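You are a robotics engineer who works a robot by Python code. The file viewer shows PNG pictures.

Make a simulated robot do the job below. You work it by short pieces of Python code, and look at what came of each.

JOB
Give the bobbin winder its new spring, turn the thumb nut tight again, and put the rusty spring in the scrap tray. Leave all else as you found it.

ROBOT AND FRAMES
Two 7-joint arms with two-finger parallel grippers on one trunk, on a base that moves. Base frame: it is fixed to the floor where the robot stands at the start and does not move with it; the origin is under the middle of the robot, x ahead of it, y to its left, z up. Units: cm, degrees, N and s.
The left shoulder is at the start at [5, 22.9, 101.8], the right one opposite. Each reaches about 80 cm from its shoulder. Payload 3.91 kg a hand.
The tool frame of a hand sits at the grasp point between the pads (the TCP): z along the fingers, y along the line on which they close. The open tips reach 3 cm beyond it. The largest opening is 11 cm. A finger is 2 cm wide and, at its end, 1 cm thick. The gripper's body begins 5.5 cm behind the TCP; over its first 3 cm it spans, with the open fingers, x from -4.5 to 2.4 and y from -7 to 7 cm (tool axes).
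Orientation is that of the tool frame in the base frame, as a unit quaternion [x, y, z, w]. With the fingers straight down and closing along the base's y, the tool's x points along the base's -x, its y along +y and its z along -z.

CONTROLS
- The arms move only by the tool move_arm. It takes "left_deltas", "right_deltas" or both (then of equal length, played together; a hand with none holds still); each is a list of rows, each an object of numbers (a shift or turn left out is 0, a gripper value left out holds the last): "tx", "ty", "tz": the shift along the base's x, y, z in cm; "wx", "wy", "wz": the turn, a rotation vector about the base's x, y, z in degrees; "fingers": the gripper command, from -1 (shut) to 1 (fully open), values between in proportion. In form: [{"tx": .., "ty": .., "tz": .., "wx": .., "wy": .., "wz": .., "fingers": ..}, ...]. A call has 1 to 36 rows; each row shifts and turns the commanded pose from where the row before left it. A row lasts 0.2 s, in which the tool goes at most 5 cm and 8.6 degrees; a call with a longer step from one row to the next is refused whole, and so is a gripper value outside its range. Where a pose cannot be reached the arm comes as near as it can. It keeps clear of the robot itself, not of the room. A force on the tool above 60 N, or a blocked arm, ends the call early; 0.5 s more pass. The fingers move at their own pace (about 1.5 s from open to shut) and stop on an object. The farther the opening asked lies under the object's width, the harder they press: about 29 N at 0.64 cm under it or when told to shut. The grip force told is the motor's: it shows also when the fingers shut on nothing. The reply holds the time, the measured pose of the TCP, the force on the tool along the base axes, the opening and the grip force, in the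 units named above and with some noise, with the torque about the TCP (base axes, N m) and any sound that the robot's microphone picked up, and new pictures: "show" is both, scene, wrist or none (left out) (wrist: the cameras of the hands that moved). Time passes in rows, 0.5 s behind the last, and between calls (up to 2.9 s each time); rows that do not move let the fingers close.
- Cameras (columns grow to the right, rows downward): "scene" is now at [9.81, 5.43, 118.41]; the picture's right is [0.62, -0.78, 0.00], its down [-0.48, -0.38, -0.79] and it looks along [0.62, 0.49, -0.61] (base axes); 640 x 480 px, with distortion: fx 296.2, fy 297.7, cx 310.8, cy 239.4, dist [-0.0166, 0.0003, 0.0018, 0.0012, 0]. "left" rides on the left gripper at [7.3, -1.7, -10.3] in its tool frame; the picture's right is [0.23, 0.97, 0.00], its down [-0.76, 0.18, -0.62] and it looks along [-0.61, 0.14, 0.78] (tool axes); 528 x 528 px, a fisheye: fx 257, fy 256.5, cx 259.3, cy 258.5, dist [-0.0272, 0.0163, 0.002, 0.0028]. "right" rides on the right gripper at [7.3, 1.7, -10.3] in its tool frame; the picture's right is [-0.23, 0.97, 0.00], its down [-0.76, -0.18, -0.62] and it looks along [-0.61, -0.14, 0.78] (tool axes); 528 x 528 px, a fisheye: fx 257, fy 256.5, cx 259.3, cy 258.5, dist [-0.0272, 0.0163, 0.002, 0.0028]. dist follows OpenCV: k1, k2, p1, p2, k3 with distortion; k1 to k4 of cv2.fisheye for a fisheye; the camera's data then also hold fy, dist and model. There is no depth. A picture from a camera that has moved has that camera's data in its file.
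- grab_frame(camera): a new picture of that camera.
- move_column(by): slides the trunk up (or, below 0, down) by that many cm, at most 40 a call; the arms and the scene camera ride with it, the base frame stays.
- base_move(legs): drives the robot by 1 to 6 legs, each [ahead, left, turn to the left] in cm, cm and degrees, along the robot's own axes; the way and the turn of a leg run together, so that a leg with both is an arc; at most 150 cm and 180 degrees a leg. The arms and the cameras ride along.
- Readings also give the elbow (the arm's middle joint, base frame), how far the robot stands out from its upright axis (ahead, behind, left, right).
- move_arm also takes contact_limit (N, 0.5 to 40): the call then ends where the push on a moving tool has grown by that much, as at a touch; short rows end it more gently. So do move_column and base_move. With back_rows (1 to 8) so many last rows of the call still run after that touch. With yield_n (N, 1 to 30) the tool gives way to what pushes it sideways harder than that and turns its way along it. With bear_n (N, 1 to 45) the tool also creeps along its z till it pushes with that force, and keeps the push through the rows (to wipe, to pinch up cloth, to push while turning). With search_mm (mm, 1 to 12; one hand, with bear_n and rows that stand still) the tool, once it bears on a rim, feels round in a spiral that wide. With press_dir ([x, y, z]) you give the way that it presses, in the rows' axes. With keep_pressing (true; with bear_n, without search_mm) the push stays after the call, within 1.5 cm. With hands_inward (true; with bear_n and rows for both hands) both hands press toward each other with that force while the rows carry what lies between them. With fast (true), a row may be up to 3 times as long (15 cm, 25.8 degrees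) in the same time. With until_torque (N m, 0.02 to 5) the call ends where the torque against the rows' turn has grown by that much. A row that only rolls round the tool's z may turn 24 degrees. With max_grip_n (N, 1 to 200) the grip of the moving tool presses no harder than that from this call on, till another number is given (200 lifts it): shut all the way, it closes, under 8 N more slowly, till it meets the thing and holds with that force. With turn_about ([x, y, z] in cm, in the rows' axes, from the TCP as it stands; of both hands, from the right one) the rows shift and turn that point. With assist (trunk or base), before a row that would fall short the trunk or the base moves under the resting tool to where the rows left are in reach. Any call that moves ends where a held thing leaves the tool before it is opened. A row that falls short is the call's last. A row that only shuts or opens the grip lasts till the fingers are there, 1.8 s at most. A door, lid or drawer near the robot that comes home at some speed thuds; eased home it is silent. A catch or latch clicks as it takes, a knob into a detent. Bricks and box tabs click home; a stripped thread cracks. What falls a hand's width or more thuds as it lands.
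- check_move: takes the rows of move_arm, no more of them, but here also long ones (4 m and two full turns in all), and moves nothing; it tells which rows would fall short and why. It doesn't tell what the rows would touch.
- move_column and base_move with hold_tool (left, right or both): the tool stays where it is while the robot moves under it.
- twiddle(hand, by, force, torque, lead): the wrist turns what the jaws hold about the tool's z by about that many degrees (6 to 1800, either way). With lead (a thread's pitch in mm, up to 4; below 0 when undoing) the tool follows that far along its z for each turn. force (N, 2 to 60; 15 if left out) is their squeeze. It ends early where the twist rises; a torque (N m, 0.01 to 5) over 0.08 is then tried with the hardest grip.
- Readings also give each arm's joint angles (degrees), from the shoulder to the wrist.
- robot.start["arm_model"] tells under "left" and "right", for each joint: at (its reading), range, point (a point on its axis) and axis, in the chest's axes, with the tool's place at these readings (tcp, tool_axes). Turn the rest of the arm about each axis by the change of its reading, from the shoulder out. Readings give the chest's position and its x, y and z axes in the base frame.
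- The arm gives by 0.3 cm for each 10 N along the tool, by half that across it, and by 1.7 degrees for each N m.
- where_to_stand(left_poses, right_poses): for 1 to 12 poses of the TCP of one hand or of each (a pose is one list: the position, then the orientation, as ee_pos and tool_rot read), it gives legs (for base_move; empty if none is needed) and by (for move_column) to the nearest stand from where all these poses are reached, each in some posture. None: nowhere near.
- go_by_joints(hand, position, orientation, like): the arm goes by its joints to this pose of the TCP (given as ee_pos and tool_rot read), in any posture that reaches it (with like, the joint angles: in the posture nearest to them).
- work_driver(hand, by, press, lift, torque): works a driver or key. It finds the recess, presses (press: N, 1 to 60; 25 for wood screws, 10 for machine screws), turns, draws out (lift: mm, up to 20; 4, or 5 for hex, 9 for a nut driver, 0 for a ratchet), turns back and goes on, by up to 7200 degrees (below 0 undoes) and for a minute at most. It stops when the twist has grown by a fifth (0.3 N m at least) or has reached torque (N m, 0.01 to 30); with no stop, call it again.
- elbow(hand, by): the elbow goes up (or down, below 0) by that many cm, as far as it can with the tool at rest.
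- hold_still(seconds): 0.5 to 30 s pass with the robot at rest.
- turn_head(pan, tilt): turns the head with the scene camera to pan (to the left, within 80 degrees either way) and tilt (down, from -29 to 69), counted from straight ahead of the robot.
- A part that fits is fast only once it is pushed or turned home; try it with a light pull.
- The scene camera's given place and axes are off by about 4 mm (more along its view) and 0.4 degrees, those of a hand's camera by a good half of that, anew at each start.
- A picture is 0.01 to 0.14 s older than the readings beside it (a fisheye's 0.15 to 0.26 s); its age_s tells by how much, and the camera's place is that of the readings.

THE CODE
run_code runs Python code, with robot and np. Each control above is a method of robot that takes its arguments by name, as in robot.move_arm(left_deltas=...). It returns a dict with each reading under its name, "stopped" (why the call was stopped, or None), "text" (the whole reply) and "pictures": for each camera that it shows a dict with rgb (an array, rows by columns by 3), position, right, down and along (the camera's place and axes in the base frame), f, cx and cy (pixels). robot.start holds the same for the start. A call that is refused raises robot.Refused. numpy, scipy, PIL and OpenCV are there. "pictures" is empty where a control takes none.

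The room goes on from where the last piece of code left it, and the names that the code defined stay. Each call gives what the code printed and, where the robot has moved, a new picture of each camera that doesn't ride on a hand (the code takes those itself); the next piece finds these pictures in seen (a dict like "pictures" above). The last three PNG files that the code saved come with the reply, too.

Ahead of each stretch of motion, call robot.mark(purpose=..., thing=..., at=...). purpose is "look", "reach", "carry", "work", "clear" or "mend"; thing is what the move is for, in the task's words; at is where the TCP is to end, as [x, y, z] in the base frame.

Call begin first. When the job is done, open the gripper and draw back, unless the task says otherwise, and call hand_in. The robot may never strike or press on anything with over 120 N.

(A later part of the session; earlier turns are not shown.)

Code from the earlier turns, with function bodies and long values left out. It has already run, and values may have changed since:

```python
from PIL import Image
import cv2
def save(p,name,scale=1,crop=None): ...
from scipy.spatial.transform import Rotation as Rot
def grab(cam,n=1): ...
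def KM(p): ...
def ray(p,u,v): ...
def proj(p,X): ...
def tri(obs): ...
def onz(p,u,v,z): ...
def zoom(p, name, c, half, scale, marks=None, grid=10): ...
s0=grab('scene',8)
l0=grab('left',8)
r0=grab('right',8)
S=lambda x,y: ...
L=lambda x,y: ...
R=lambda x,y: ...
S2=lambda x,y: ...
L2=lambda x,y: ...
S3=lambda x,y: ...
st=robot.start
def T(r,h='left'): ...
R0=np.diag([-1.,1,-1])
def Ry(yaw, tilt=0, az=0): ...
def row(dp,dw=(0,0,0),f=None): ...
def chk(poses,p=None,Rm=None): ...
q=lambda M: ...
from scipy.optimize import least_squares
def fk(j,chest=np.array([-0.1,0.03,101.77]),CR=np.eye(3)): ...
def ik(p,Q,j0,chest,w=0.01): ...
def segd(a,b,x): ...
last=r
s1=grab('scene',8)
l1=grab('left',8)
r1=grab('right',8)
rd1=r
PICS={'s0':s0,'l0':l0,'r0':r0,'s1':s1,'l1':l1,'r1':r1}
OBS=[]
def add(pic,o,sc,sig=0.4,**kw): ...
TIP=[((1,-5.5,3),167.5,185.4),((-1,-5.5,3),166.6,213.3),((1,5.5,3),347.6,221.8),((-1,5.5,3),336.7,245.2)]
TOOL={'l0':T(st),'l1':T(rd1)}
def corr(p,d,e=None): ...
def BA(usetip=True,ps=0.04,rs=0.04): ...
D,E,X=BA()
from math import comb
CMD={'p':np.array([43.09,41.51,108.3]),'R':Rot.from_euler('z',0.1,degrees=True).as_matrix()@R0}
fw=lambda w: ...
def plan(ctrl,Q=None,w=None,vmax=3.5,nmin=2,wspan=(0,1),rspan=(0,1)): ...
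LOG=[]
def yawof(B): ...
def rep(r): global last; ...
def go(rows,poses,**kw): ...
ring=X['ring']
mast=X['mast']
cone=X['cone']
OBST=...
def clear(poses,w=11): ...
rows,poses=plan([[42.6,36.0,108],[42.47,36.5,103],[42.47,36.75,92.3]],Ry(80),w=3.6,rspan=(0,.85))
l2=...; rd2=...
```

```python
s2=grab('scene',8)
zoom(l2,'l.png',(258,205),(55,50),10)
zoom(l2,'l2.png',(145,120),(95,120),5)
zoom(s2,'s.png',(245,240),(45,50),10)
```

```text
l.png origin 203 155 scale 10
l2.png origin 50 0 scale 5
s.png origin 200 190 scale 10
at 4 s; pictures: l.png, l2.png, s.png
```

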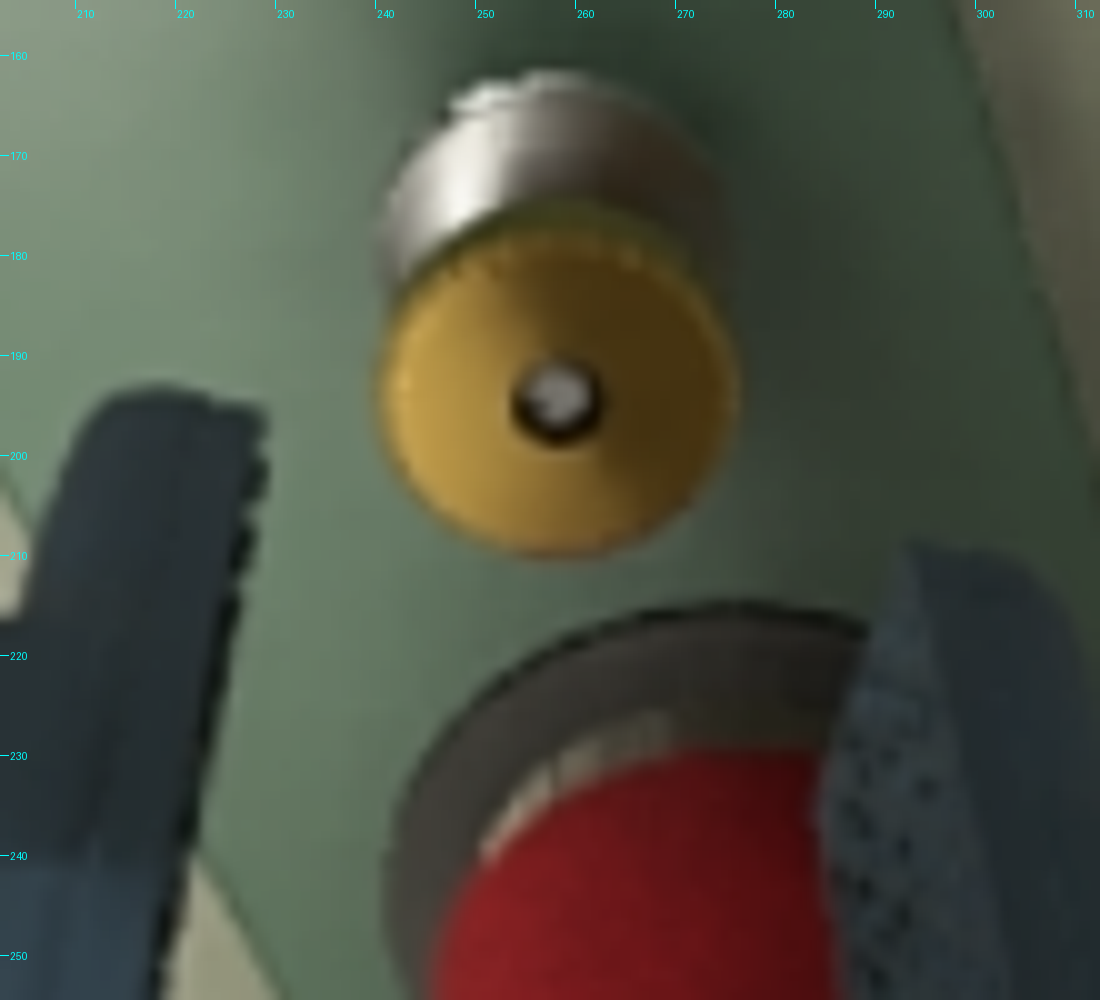

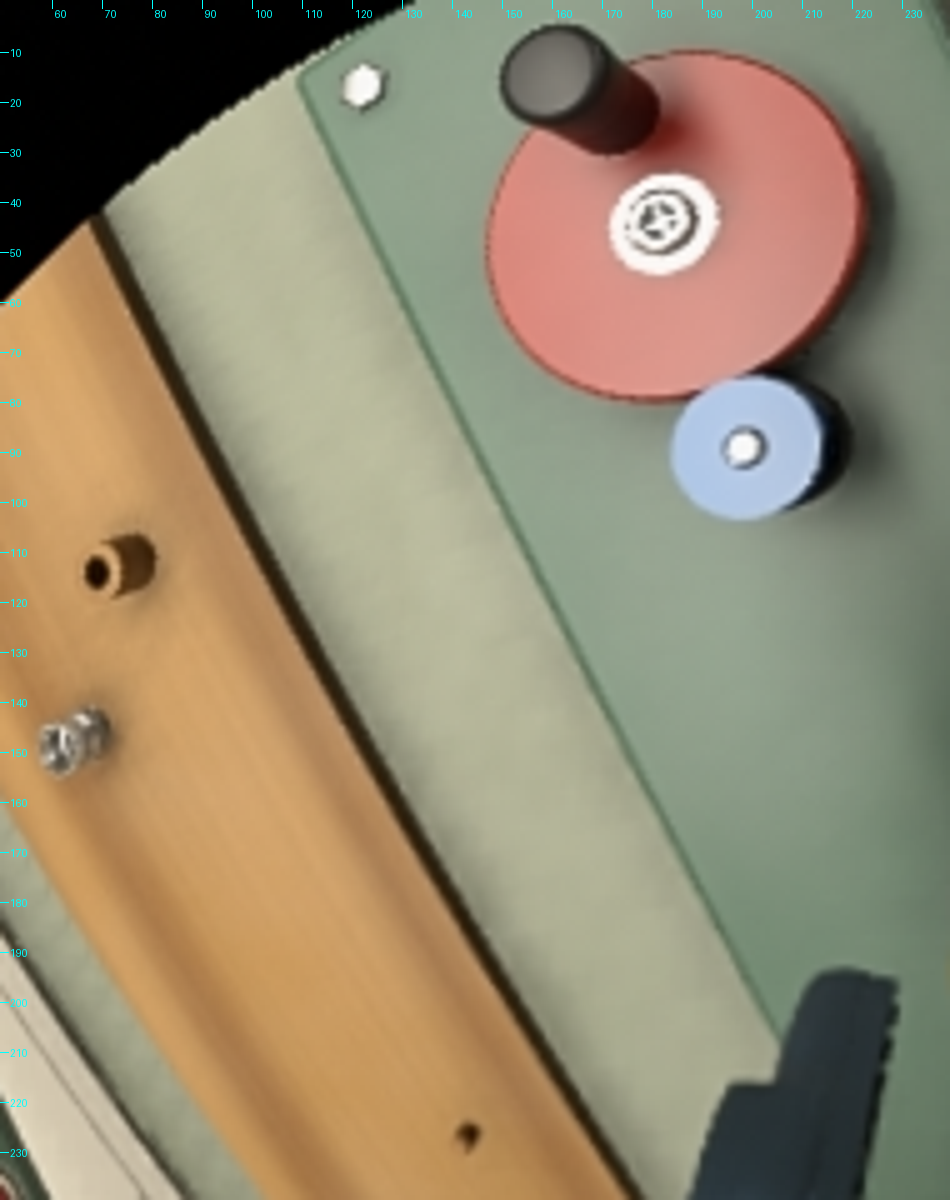

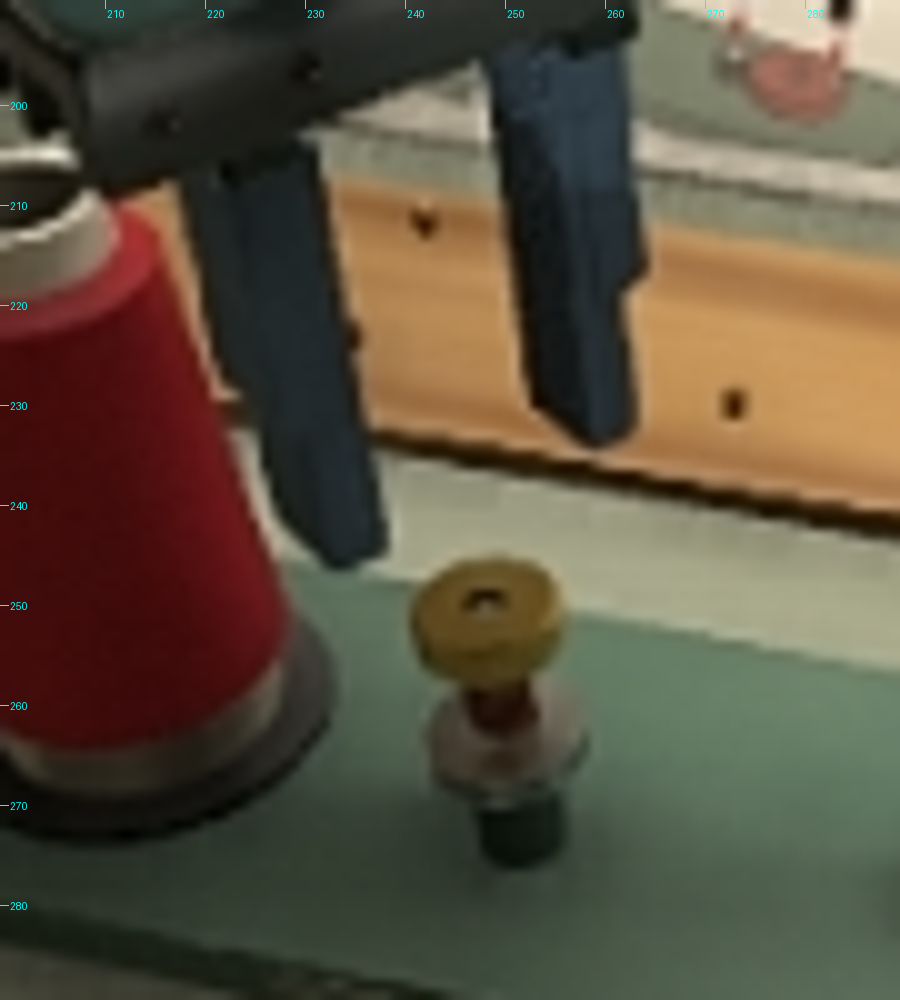

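```python
CN=np.array([[0.2256,0.9742,0],[-0.7619,0.1764,-0.6232],[-0.6071,0.1406,0.7820]]).T
u_,_,v_=np.linalg.svd(CN);CN=u_@v_; PN=np.array([7.31,-1.69,-10.3])
def handpic(name,p,rd,cmdp=None):
    a,B=T(rd); C=np.array([p['right'],p['down'],p['along']]).T
    pf,Bf,_=fk(rd['left_joint angles'],np.array([0 if rd is st else 9.46,0,101.8+(-23.8-rd['trunk travel left (down, up)'][0])]))
    Bm=Rot.from_matrix(np.array([B,C@CN.T,Bf])).mean().as_matrix()
    ac=p['position']-Bm@PN
    am=(a+ac+4*pf)/6
    print(name,'tool',am,'read',a,'cam',ac,'fk',pf,'yaw',yawof(Bm).round(2),'lean',np.degrees(Bm[:2,2]),np.degrees(Bf[:2,2]))
    qd=dict(p);qd['position']=am+Bm@PN;qd['right'],qd['down'],qd['along']=(Bm@CN).T
    PICS[name]=qd;TOOL[name]=(am,Bm)
handpic('l0',l0,st);handpic('l1',l1,rd1);handpic('l2',l2,rd2)
add('l2',(203,155),10,sig=.3,nut=(558,402))
add('l2',(50,0),5,BR=(363,87),crank=(551,74),red=(661,222),blue=(743,447),pegA=(96,572),spr=(74,741),pinB=(468,1137))
TIPO=[(1,-5.5,167.5,185.4),(-1,-5.5,166.6,213.3),(1,5.5,347.6,221.8),(-1,5.5,336.7,245.2),(1,-1.82,229.3,195.6),(1,1.82,293.6,208.6),(-1,1.82,283.8,235.0)]
TC=dict(l0);TC['position']=PN;TC['right'],TC['down'],TC['along']=CN.T
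def BA(show=None):
    names=sorted({o[1] for o in OBS}); names=[n for n in names if sum(o[1]==n for o in OBS)>1]
    pics=sorted({o[0] for o in OBS})
    X0=[tri([(PICS[o[0]],o[2],o[3]) for o in OBS if o[1]==n])[0] for n in names]
    def un(x): return dict(zip('slr',x[:18].reshape(3,6))),dict(zip(pics,x[20:20+6*len(pics)].reshape(-1,6))),dict(zip(names,x[20+6*len(pics):].reshape(-1,3)))
    def f(x,v=False):
        D,E,X=un(x);res=[]
        for pc in pics:
            ob=[o for o in OBS if o[0]==pc and o[1] in X]
            e=proj(corr(PICS[pc],D[pc[0]],E[pc]),[X[o[1]] for o in ob])-[o[2:4] for o in ob]
            if v: print(pc,'rms',np.sqrt((e**2).mean()).round(2),E[pc],[(o[1],ee.round(1).tolist()) for o,ee in zip(ob,e) if np.abs(ee).max()>.7])
            res+=list((e/np.array([o[4] for o in ob])[:,None]).ravel()); res+=list(E[pc][:3]/(.035 if pc[0]=='l' else .08))+list(E[pc][3:]/.06)
        e=proj(corr(TC,D['l']),[(t[0]*(1+x[18]),t[1],3+x[19]) for t in TIPO])-[t[2:] for t in TIPO]
        if v: print('tip',e.ravel(),x[18:20])
        res+=list(e.ravel()/.7)+[x[18]/.05,x[19]/.06]
        res+=list(D['s']/[.3,.3,.5,.3,.3,.3])+list(D['l']/[.17,.17,.3,.2,.2,.2])+list(D['r']/[.17,.17,.3,.2,.2,.2])
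        return np.array(res)
    s=least_squares(f,np.r_[np.zeros(20+6*len(pics)),np.ravel(X0)]); f(s.x,True)
    D,E,X=un(s.x); print(D); sd=un(np.sqrt(np.diag(np.linalg.inv(s.jac.T@s.jac))))
    for n in (show or names): print(n,X[n],'+-',sd[2][n])
    return D,E,X
D,E,X=BA()
def CP(n): return corr(PICS[n],D[n[0]],E.get(n))
def TP(n):
    a,B=TOOL[n];e=E.get(n,np.zeros(6));return a+e[:3],Rot.from_rotvec(np.radians(e[3:])).as_matrix()@B
a,B=TP('l2');print('nut in tool',B.T@(X['nut']-a),'base',X['nut']-a)
def circ(c,r,n=36): t=np.linspace(0,2*np.pi,n,endpoint=False);return np.array(c)+np.stack([r*np.cos(t),r*np.sin(t),0*t],1)
N=X['nut']
m=np.vstack([circ(N,1.25),circ(N-[0,0,.6],1.25),circ(N-[0,0,2.7],1.4)])
zoom(l2,'l.png',(258,195),(40,40),12,marks=proj(CP('l2'),m))
zoom(s1,'s.png',(250,260),(25,25),20,marks=proj(CP('s1'),np.vstack([m,[N-[0,0,z] for z in np.arange(0,6,.5)]])))
zoom(r0,'r.png',(505,145),(25,25),20,marks=proj(CP('r0'),np.vstack([m,[N-[0,0,z] for z in np.arange(0,6,.5)]])))
```

```text
l0 tool [ 33.66  41.51 108.33] read [ 33.61  41.6  108.28] cam [ 33.75  41.39 108.25] fk [ 33.65  41.52 108.36] yaw 0.19 lean [ 0.07 -0.  ] [ 0.18 -0.01]
l1 tool [ 43.12  41.53 108.31] read [ 43.09  41.51 108.28] cam [ 43.16  41.63 108.15] fk [ 43.11  41.52 108.36] yaw 0.2 lean [0.05 0.  ] [ 0.18 -0.01]
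l2 tool [42.46 36.84 92.35] read [42.42 36.86 92.37] cam [42.59 36.82 92.4 ] fk [42.43 36.83 92.34] yaw 80.09 lean [-0.28  0.06] [-0.27  0.15]
l0 rms 0.18 [-0.02  0.02 -0.01  0.02  0.01  0.01] []
l1 rms 0.16 [-0.01  0.   -0.01  0.03  0.03 -0.01] []
l2 rms 0.17 [ 0.02 -0.02  0.03 -0.01 -0.03 -0.02] []
r0 rms 0.14 [ 0.02 -0.01 -0.05 -0.02  0.01  0.  ] []
r1 rms 0.32 [-0.01  0.05  0.04  0.02 -0.    0.02] []
s0 rms 0.17 [-0.   -0.   -0.01  0.01  0.02 -0.02] []
s1 rms 0.18 [ 0.   -0.01 -0.   -0.03  0.    0.02] []
tip [ 0.61  0.3   0.11  0.62  0.14 -0.11 -0.16  0.53  1.08  0.23 -1.38 -0.26
 -0.4  -0.23] [-0.05 -0.  ]
{'s': array([ 0.15,  0.16, -0.14, -0.71,  0.12,  0.03]), 'l': array([0.01, 0.13, 0.11, 0.15, 0.18, 0.34]), 'r': array([ 0.15, -0.03,  0.11,  0.06,  0.15, -0.13])}
BR [54.21 22.11 81.  ] +- [0.08 0.07 0.14]
FL [34.32 49.03 81.09] +- [0.06 0.08 0.15]
FR [47.24 19.09 81.05] +- [0.08 0.08 0.16]
blue [46.86 29.53 84.45] +- [0.05 0.05 0.12]
cone [40.32 44.77 92.33] +- [0.05 0.05 0.11]
crank [49.31 23.91 85.27] +- [0.06 0.06 0.12]
drv [31.78 55.82 80.15] +- [0.07 0.12 0.19]
mast [ 38.42  49.62 101.63] +- [0.05 0.06 0.1 ]
nut [42.44 36.74 86.46] +- [0.04 0.05 0.11]
pegA [60.25 29.96 81.58] +- [0.11 0.06 0.15]
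pegC [50.56 51.86 81.46] +- [0.11 0.11 0.18]
pinB [54.44 43.21 80.65] +- [0.08 0.08 0.15]
pinD [54.99 53.77 80.77] +- [0.14 0.15 0.22]
red [48.47 25.81 82.74] +- [0.06 0.05 0.13]
ring [ 40.41  44.76 101.23] +- [0.05 0.04 0.1 ]
spr [62.09 33.27 80.99] +- [0.12 0.07 0.16]
nut in tool [ 0.07 -0.    5.92] base [-0.04 -0.07 -5.92]
l.png origin 218 155 scale 12
s.png origin 225 235 scale 20
r.png origin 480 120 scale 20
at 4 s; pictures: l.png, s.png, r.png
```

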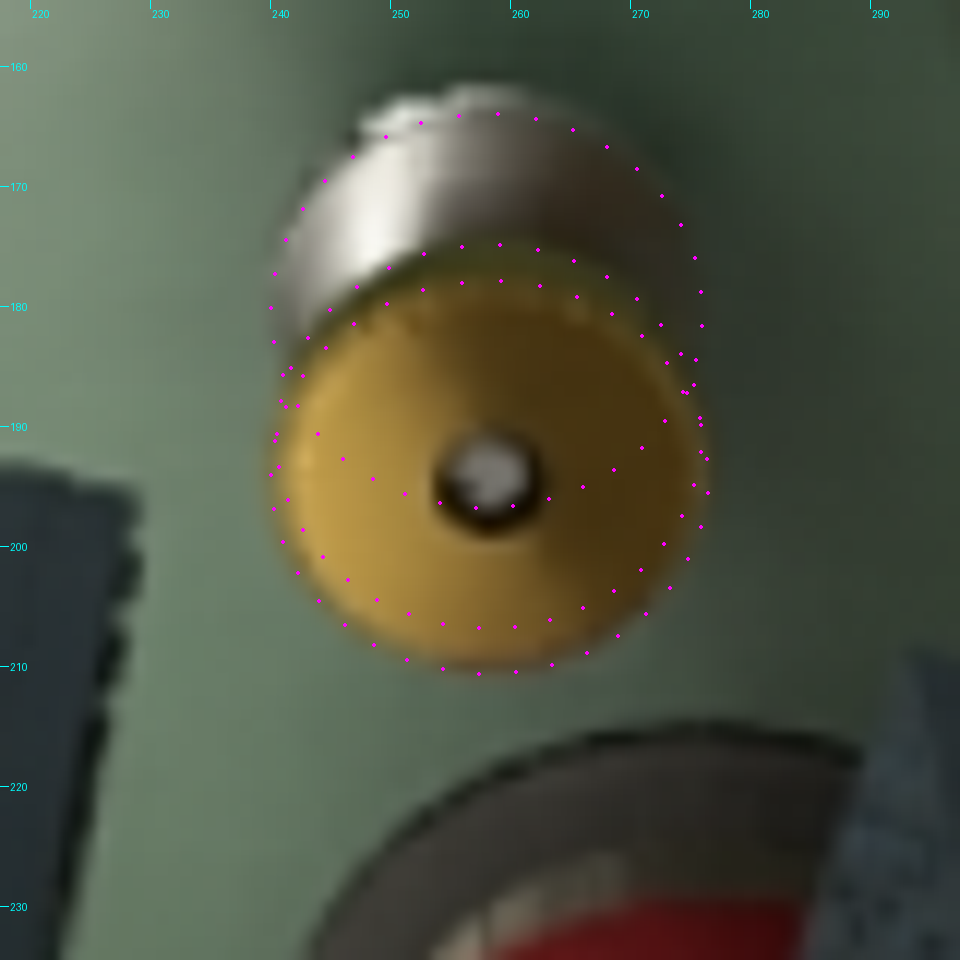

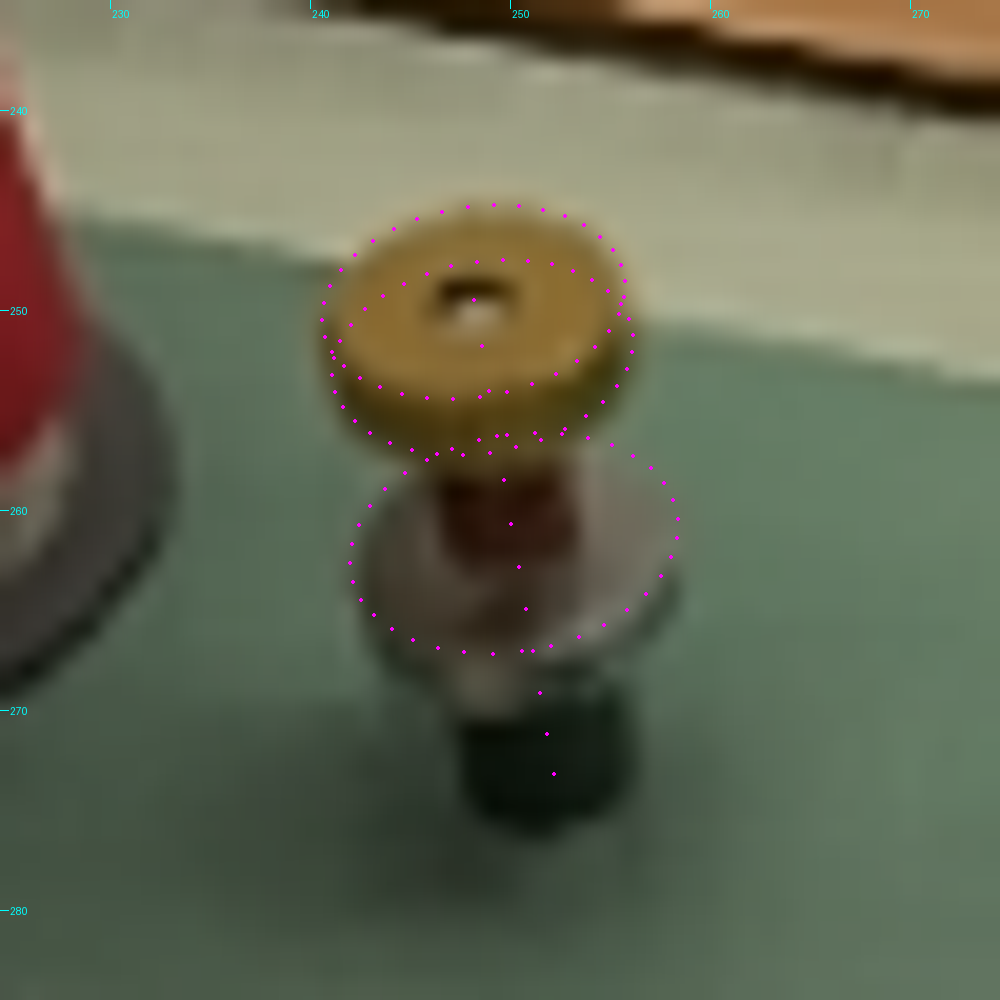

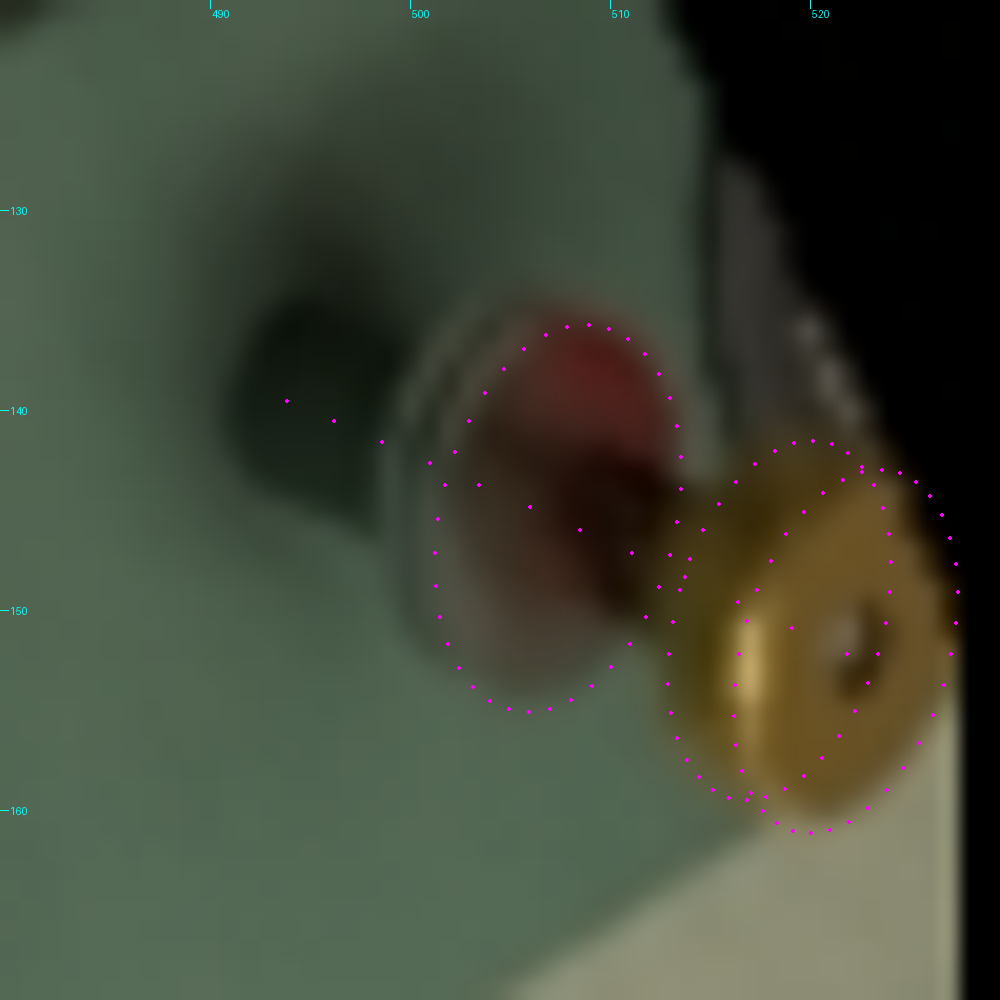

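```python
LEAN=Rot.from_euler('y',-0.25,degrees=True).as_matrix()
go(*plan([[42.43,36.68,88.52]],LEAN@Ry(80),vmax=1.5))
l3=grab('left',8); rd3=last
zoom(l3,'l.png',(258,205),(55,50),9)
if np.linalg.norm(last['left_contact_force'])<3:
    robot.mark(purpose='work',thing='thumb nut',at=[42.43,36.68,88.7])
    r=robot.twiddle(hand='left',by=-720,force=15,torque=0.6,lead=-0.8); rep(r); print(r['text'])
    l4=grab('left',8); rd4=last
    zoom(l4,'l2.png',(258,205),(55,50),9)
```

```text
t 5.8 stop None | pos [42.37 36.7  88.57] cmd [42.43 36.68 88.52] fk [42.4  36.66 88.46] yaw 80.0 lean [0.25 0.06] F [0.6, 0.6, -0.3] Tq [0.01, 0.0, 0.0] w 3.64 grip 0.0 j [-3.0, 126.4, -5.0, 125.3, 117.3, -63.6, 108.1] elbow [17.27, 48.14, 119.91] chest [9.5, 0.04, 101.77] [-23.8, 26.5]
   left joints allow a turn about the tool's z of : [290.0, -80.0]
l.png origin 203 155 scale 9
t 35.5 stop None | pos [42.46 36.81 88.87] cmd [42.43 36.68 88.52] fk [42.4  36.76 88.88] yaw 81.1 lean [0.57 0.04] F [0.6, -0.4, -0.5] Tq [0.01, 0.01, 0.01] w 3.82 grip 0.1 j [-1.2, 114.0, 1.0, 125.2, 109.5, -75.9, 114.4] elbow [16.91, 51.19, 114.33] chest [9.49, 0.04, 101.78] [-23.8, 26.5]
   left_mean force : [-0.07, -0.01, -0.92]
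   right_mean force : [0.26, -0.17, 0.05]
   fingers rolled : -720.0
   strokes : 5
t: 35.5
left_ee_pos: [42.46, 36.81, 88.87]
left_tool_rot: [-0.65, 0.76, -0.003, 0.004]
left_contact_force: [0.6, -0.4, -0.5]
left_mean force: [-0.07, -0.01, -0.92]
left_torque: [0.01, 0.01, 0.01]
left_gripper_width: 3.82
left_finger_force: 0.1
left_joint angles: [-1.2, 114.0, 1.0, 125.2, 109.5, -75.9, 114.4]
left_elbow: [16.91, 51.19, 114.33]
right_ee_pos: [51.01, 2.48, 98.94]
right_tool_rot: [0.001, 1.0, 0.0, 0.0]
right_contact_force: [-0.4, -0.8, 0.5]
right_mean force: [0.26, -0.17, 0.05]
right_torque: [0.0, 0.03, -0.02]
right_gripper_width: 11.02
right_finger_force: 0.1
right_joint angles: [97.4, 6.7, -69.1, 85.9, -83.7, 112.1, -98.2]
right_elbow: [44.89, -24.45, 106.66]
trunk travel left (down, up): [-23.8, 26.5]
robot x, y, heading: [9.28, -0.2, -0.0]
stands out: [46.1, 29.5, 58.5, 31.0]
chest position: [9.49, 0.04, 101.78]
chest axes: [[1.0, 0.0, 0.0], [0.0, 1.0, 0.0], [0.0, 0.0, 1.0]]
head pan, tilt: [38.3, 37.5]
fingers rolled: -720.0
strokes: 5
l2.png origin 203 155 scale 9
at 36 s; pictures: scene, l.png, l2.png
```

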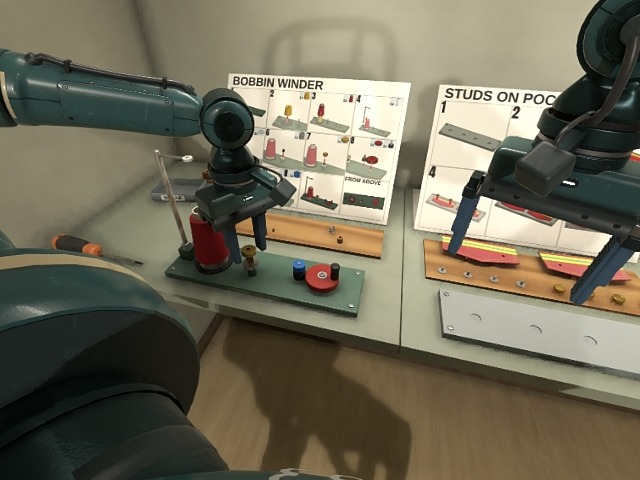

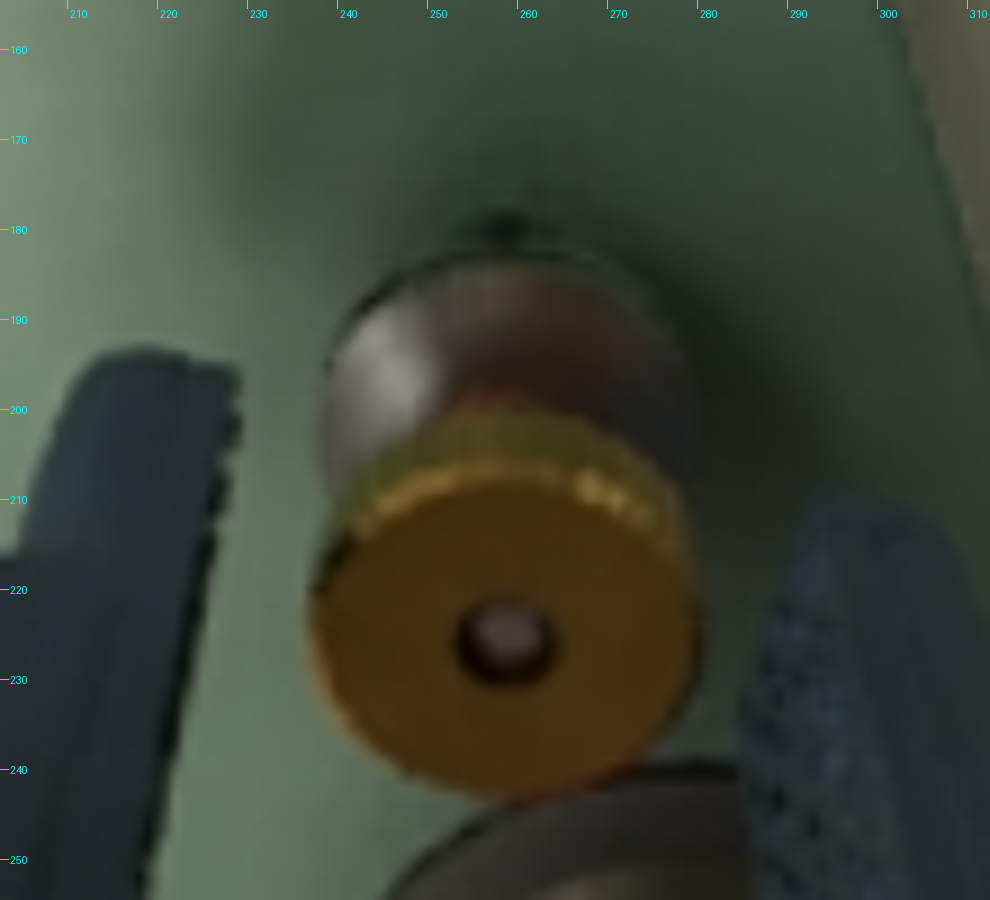

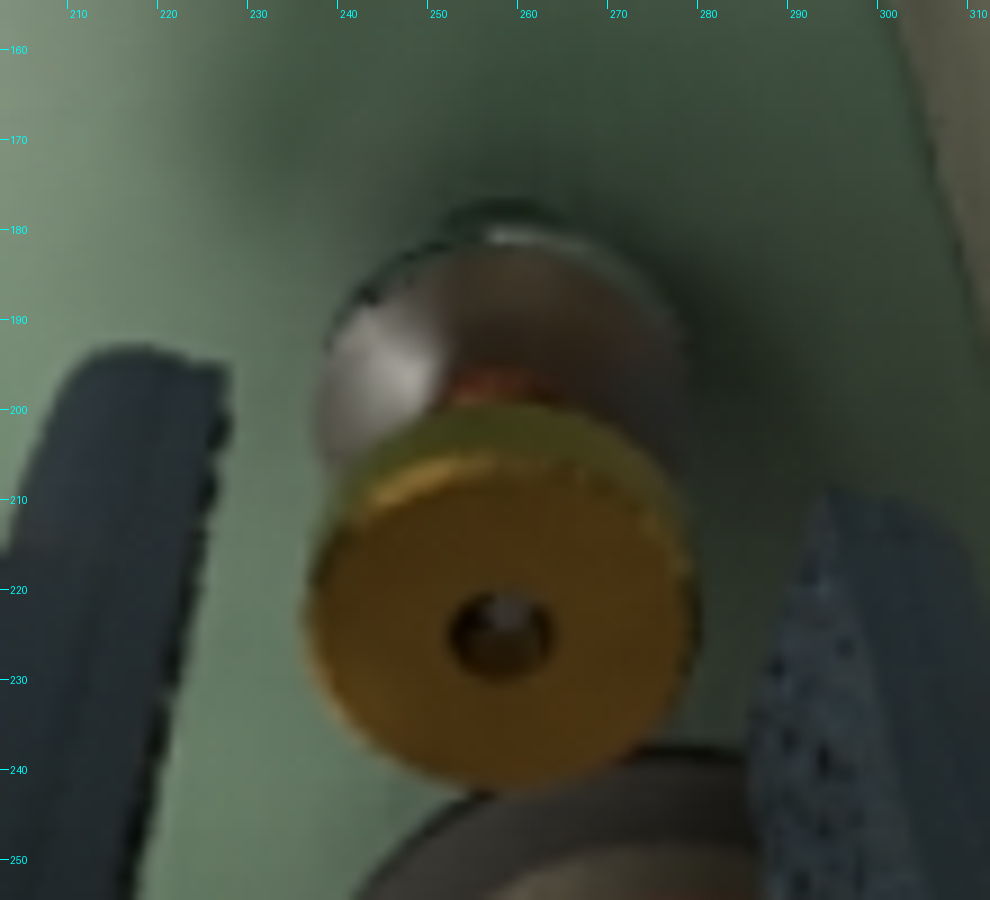

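```python
s4=grab('scene',8)
d=np.abs(s4['rgb'].astype(int)-s1['rgb'].astype(int)).astype(np.uint8)
Image.fromarray(np.hstack([s1['rgb'][140:290,140:280],s4['rgb'][140:290,140:280]])).resize((1120,600),Image.BICUBIC).save('s.png')
r=robot.twiddle(hand='left',by=-1800,force=15,lead=-1.0); rep(r)
l5=grab('left',8); rd5=last; s5=grab('scene',8)
zoom(l5,'l.png',(258,205),(55,50),9)
zoom(s5,'s2.png',(245,240),(45,50),9)
```

```text
t 66.1 stop it has come off its thread and is still held | pos [42.36 36.61 89.46] cmd [42.43 36.68 88.52] fk [42.3  36.72 89.52] yaw 141.8 lean [0.55 0.17] F [0.4, 0.0, -0.8] Tq [0.0, -0.02, 0.0] w 2.4 grip 13.6 j [-0.4, 121.3, -2.5, 125.2, 114.6, -70.1, 172.2] elbow [16.62, 49.37, 117.87] chest [9.49, 0.04, 101.77] [-23.8, 26.5]
   fingers rolled : -780.0
   strokes : 5
l.png origin 203 155 scale 9
s2.png origin 200 190 scale 9
at 66 s; pictures: scene, s.png, l.png, s2.png
```

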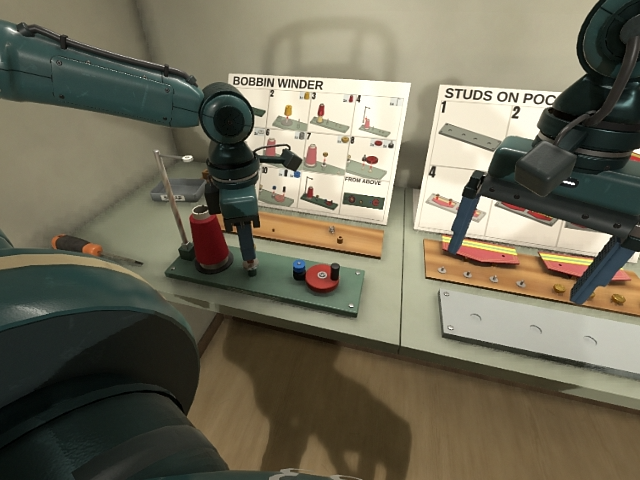

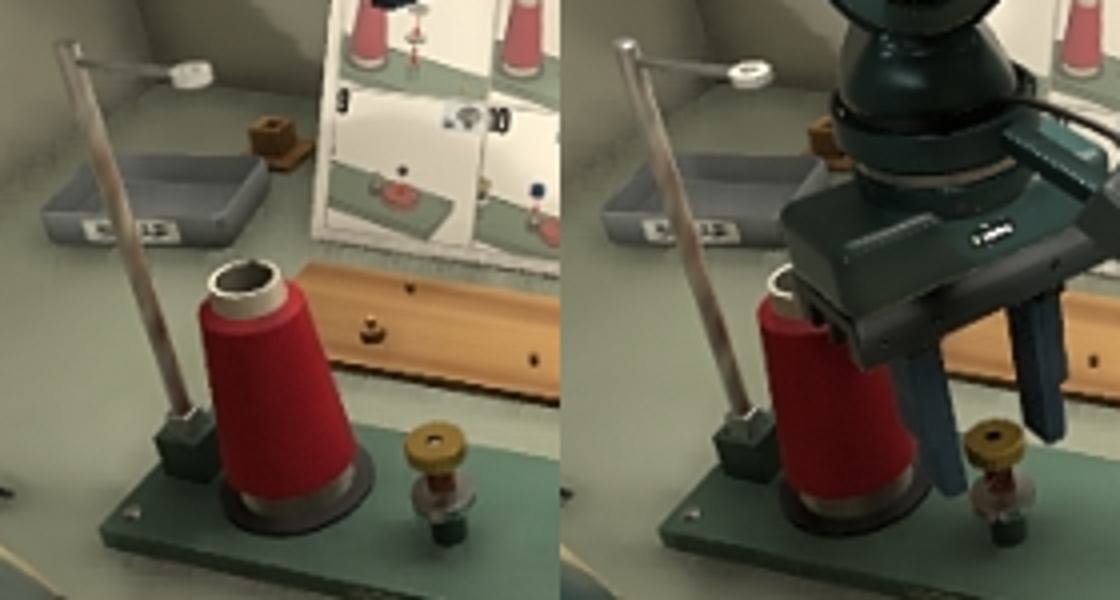

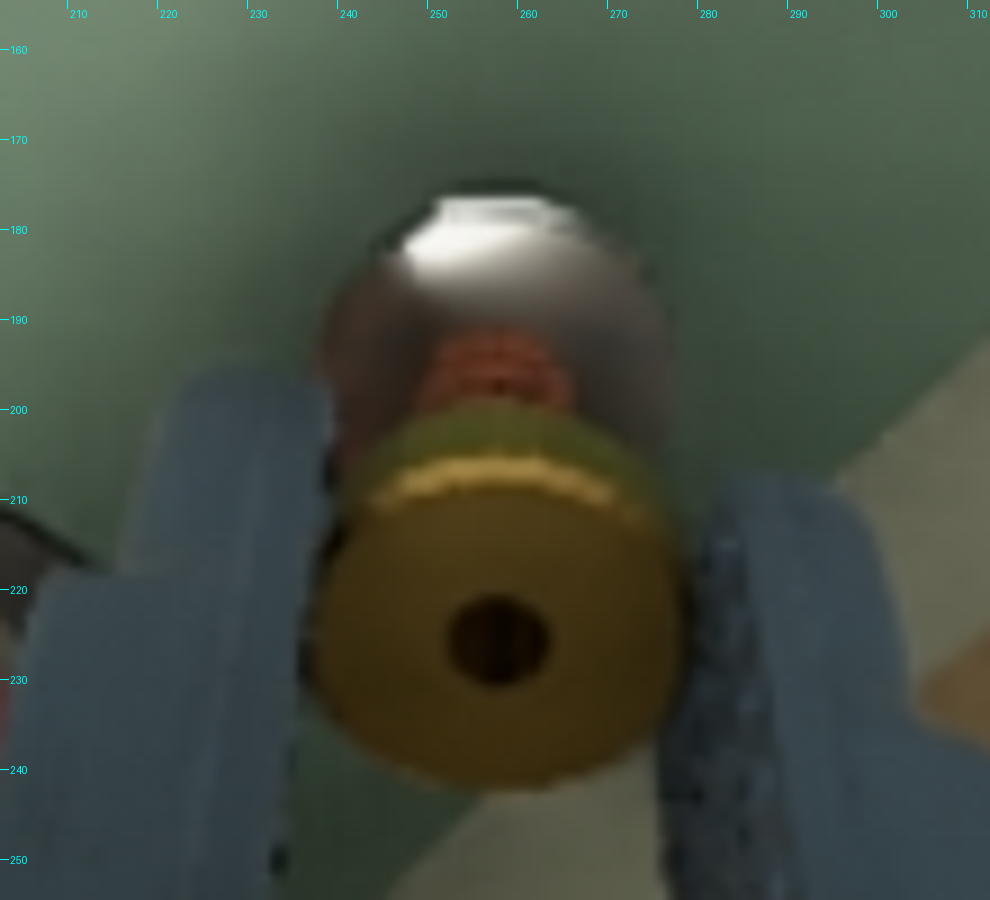

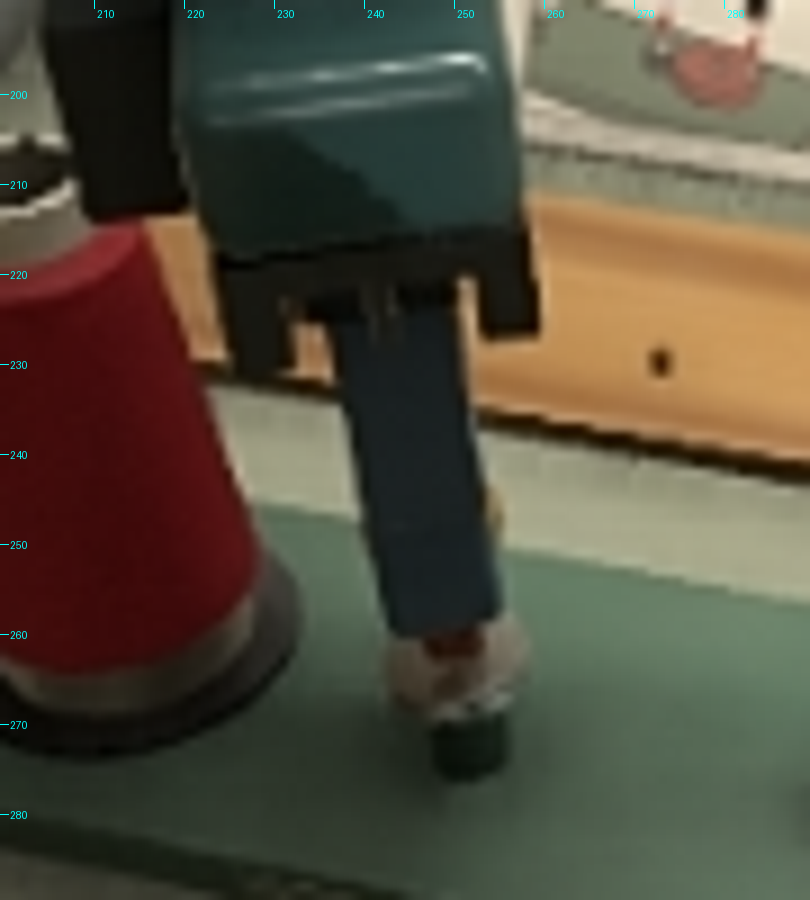

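```python
from PIL import ImageDraw
handpic('l3',l3,rd3);handpic('l4',l4,rd4);handpic('l5',l5,rd5)
def ortho(n,c,half,res):
    k=int(round(2*half/res));g=(np.arange(k)-k/2+.5)*res
    xx,yy=np.meshgrid(g,-g);P=np.stack([c[0]+xx,c[1]+yy,c[2]+0*xx],-1).reshape(-1,3)
    uv=proj(CP(n),P).reshape(k,k,2).astype(np.float32)
    return cv2.remap(PICS[n]['rgb'],uv[...,0],uv[...,1],cv2.INTER_CUBIC)
def montage(pics,pts,name,half=1.25,res=.0125,gain=1):
    rows_=[]
    for n in pics:
        ims=[]
        for k in pts:
            c=X[k] if isinstance(k,str) else k
            im=Image.fromarray(np.clip(ortho(n,c,half,res)*float(gain),0,255).astype(np.uint8));d=ImageDraw.Draw(im);w=im.width
            d.line([w/2-4,w/2,w/2+4,w/2],fill=(255,0,255));d.line([w/2,w/2-4,w/2,w/2+4],fill=(255,0,255));d.text((2,2),n+' '+str(k),fill=(0,255,255));ims.append(np.array(im))
        rows_.append(np.hstack(ims))
    Image.fromarray(np.vstack(rows_)).save(name)
montage(['l1','l2','l3','l4','l5'],['blue','red','crank','BR','pegA','pinB','FL'],'m.png')
save(l5,'l.png',2)
```

```text
l3 tool [42.4  36.66 88.5 ] read [42.37 36.7  88.57] cam [42.46 36.61 88.48] fk [42.4  36.66 88.49] yaw 80.01 lean [0.23 0.04] [0.2  0.02]
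l4 tool [42.42 36.78 88.89] read [42.46 36.81 88.87] cam [42.46 36.81 88.85] fk [42.4  36.76 88.9 ] yaw 81.07 lean [0.45 0.07] [0.44 0.1 ]
l5 tool [42.3  36.68 89.55] read [42.36 36.61 89.46] cam [42.24 36.64 89.68] fk [42.3  36.72 89.55] yaw 141.85 lean [0.53 0.22] [0.48 0.23]
at 66 s; pictures: m.png, l.png
```

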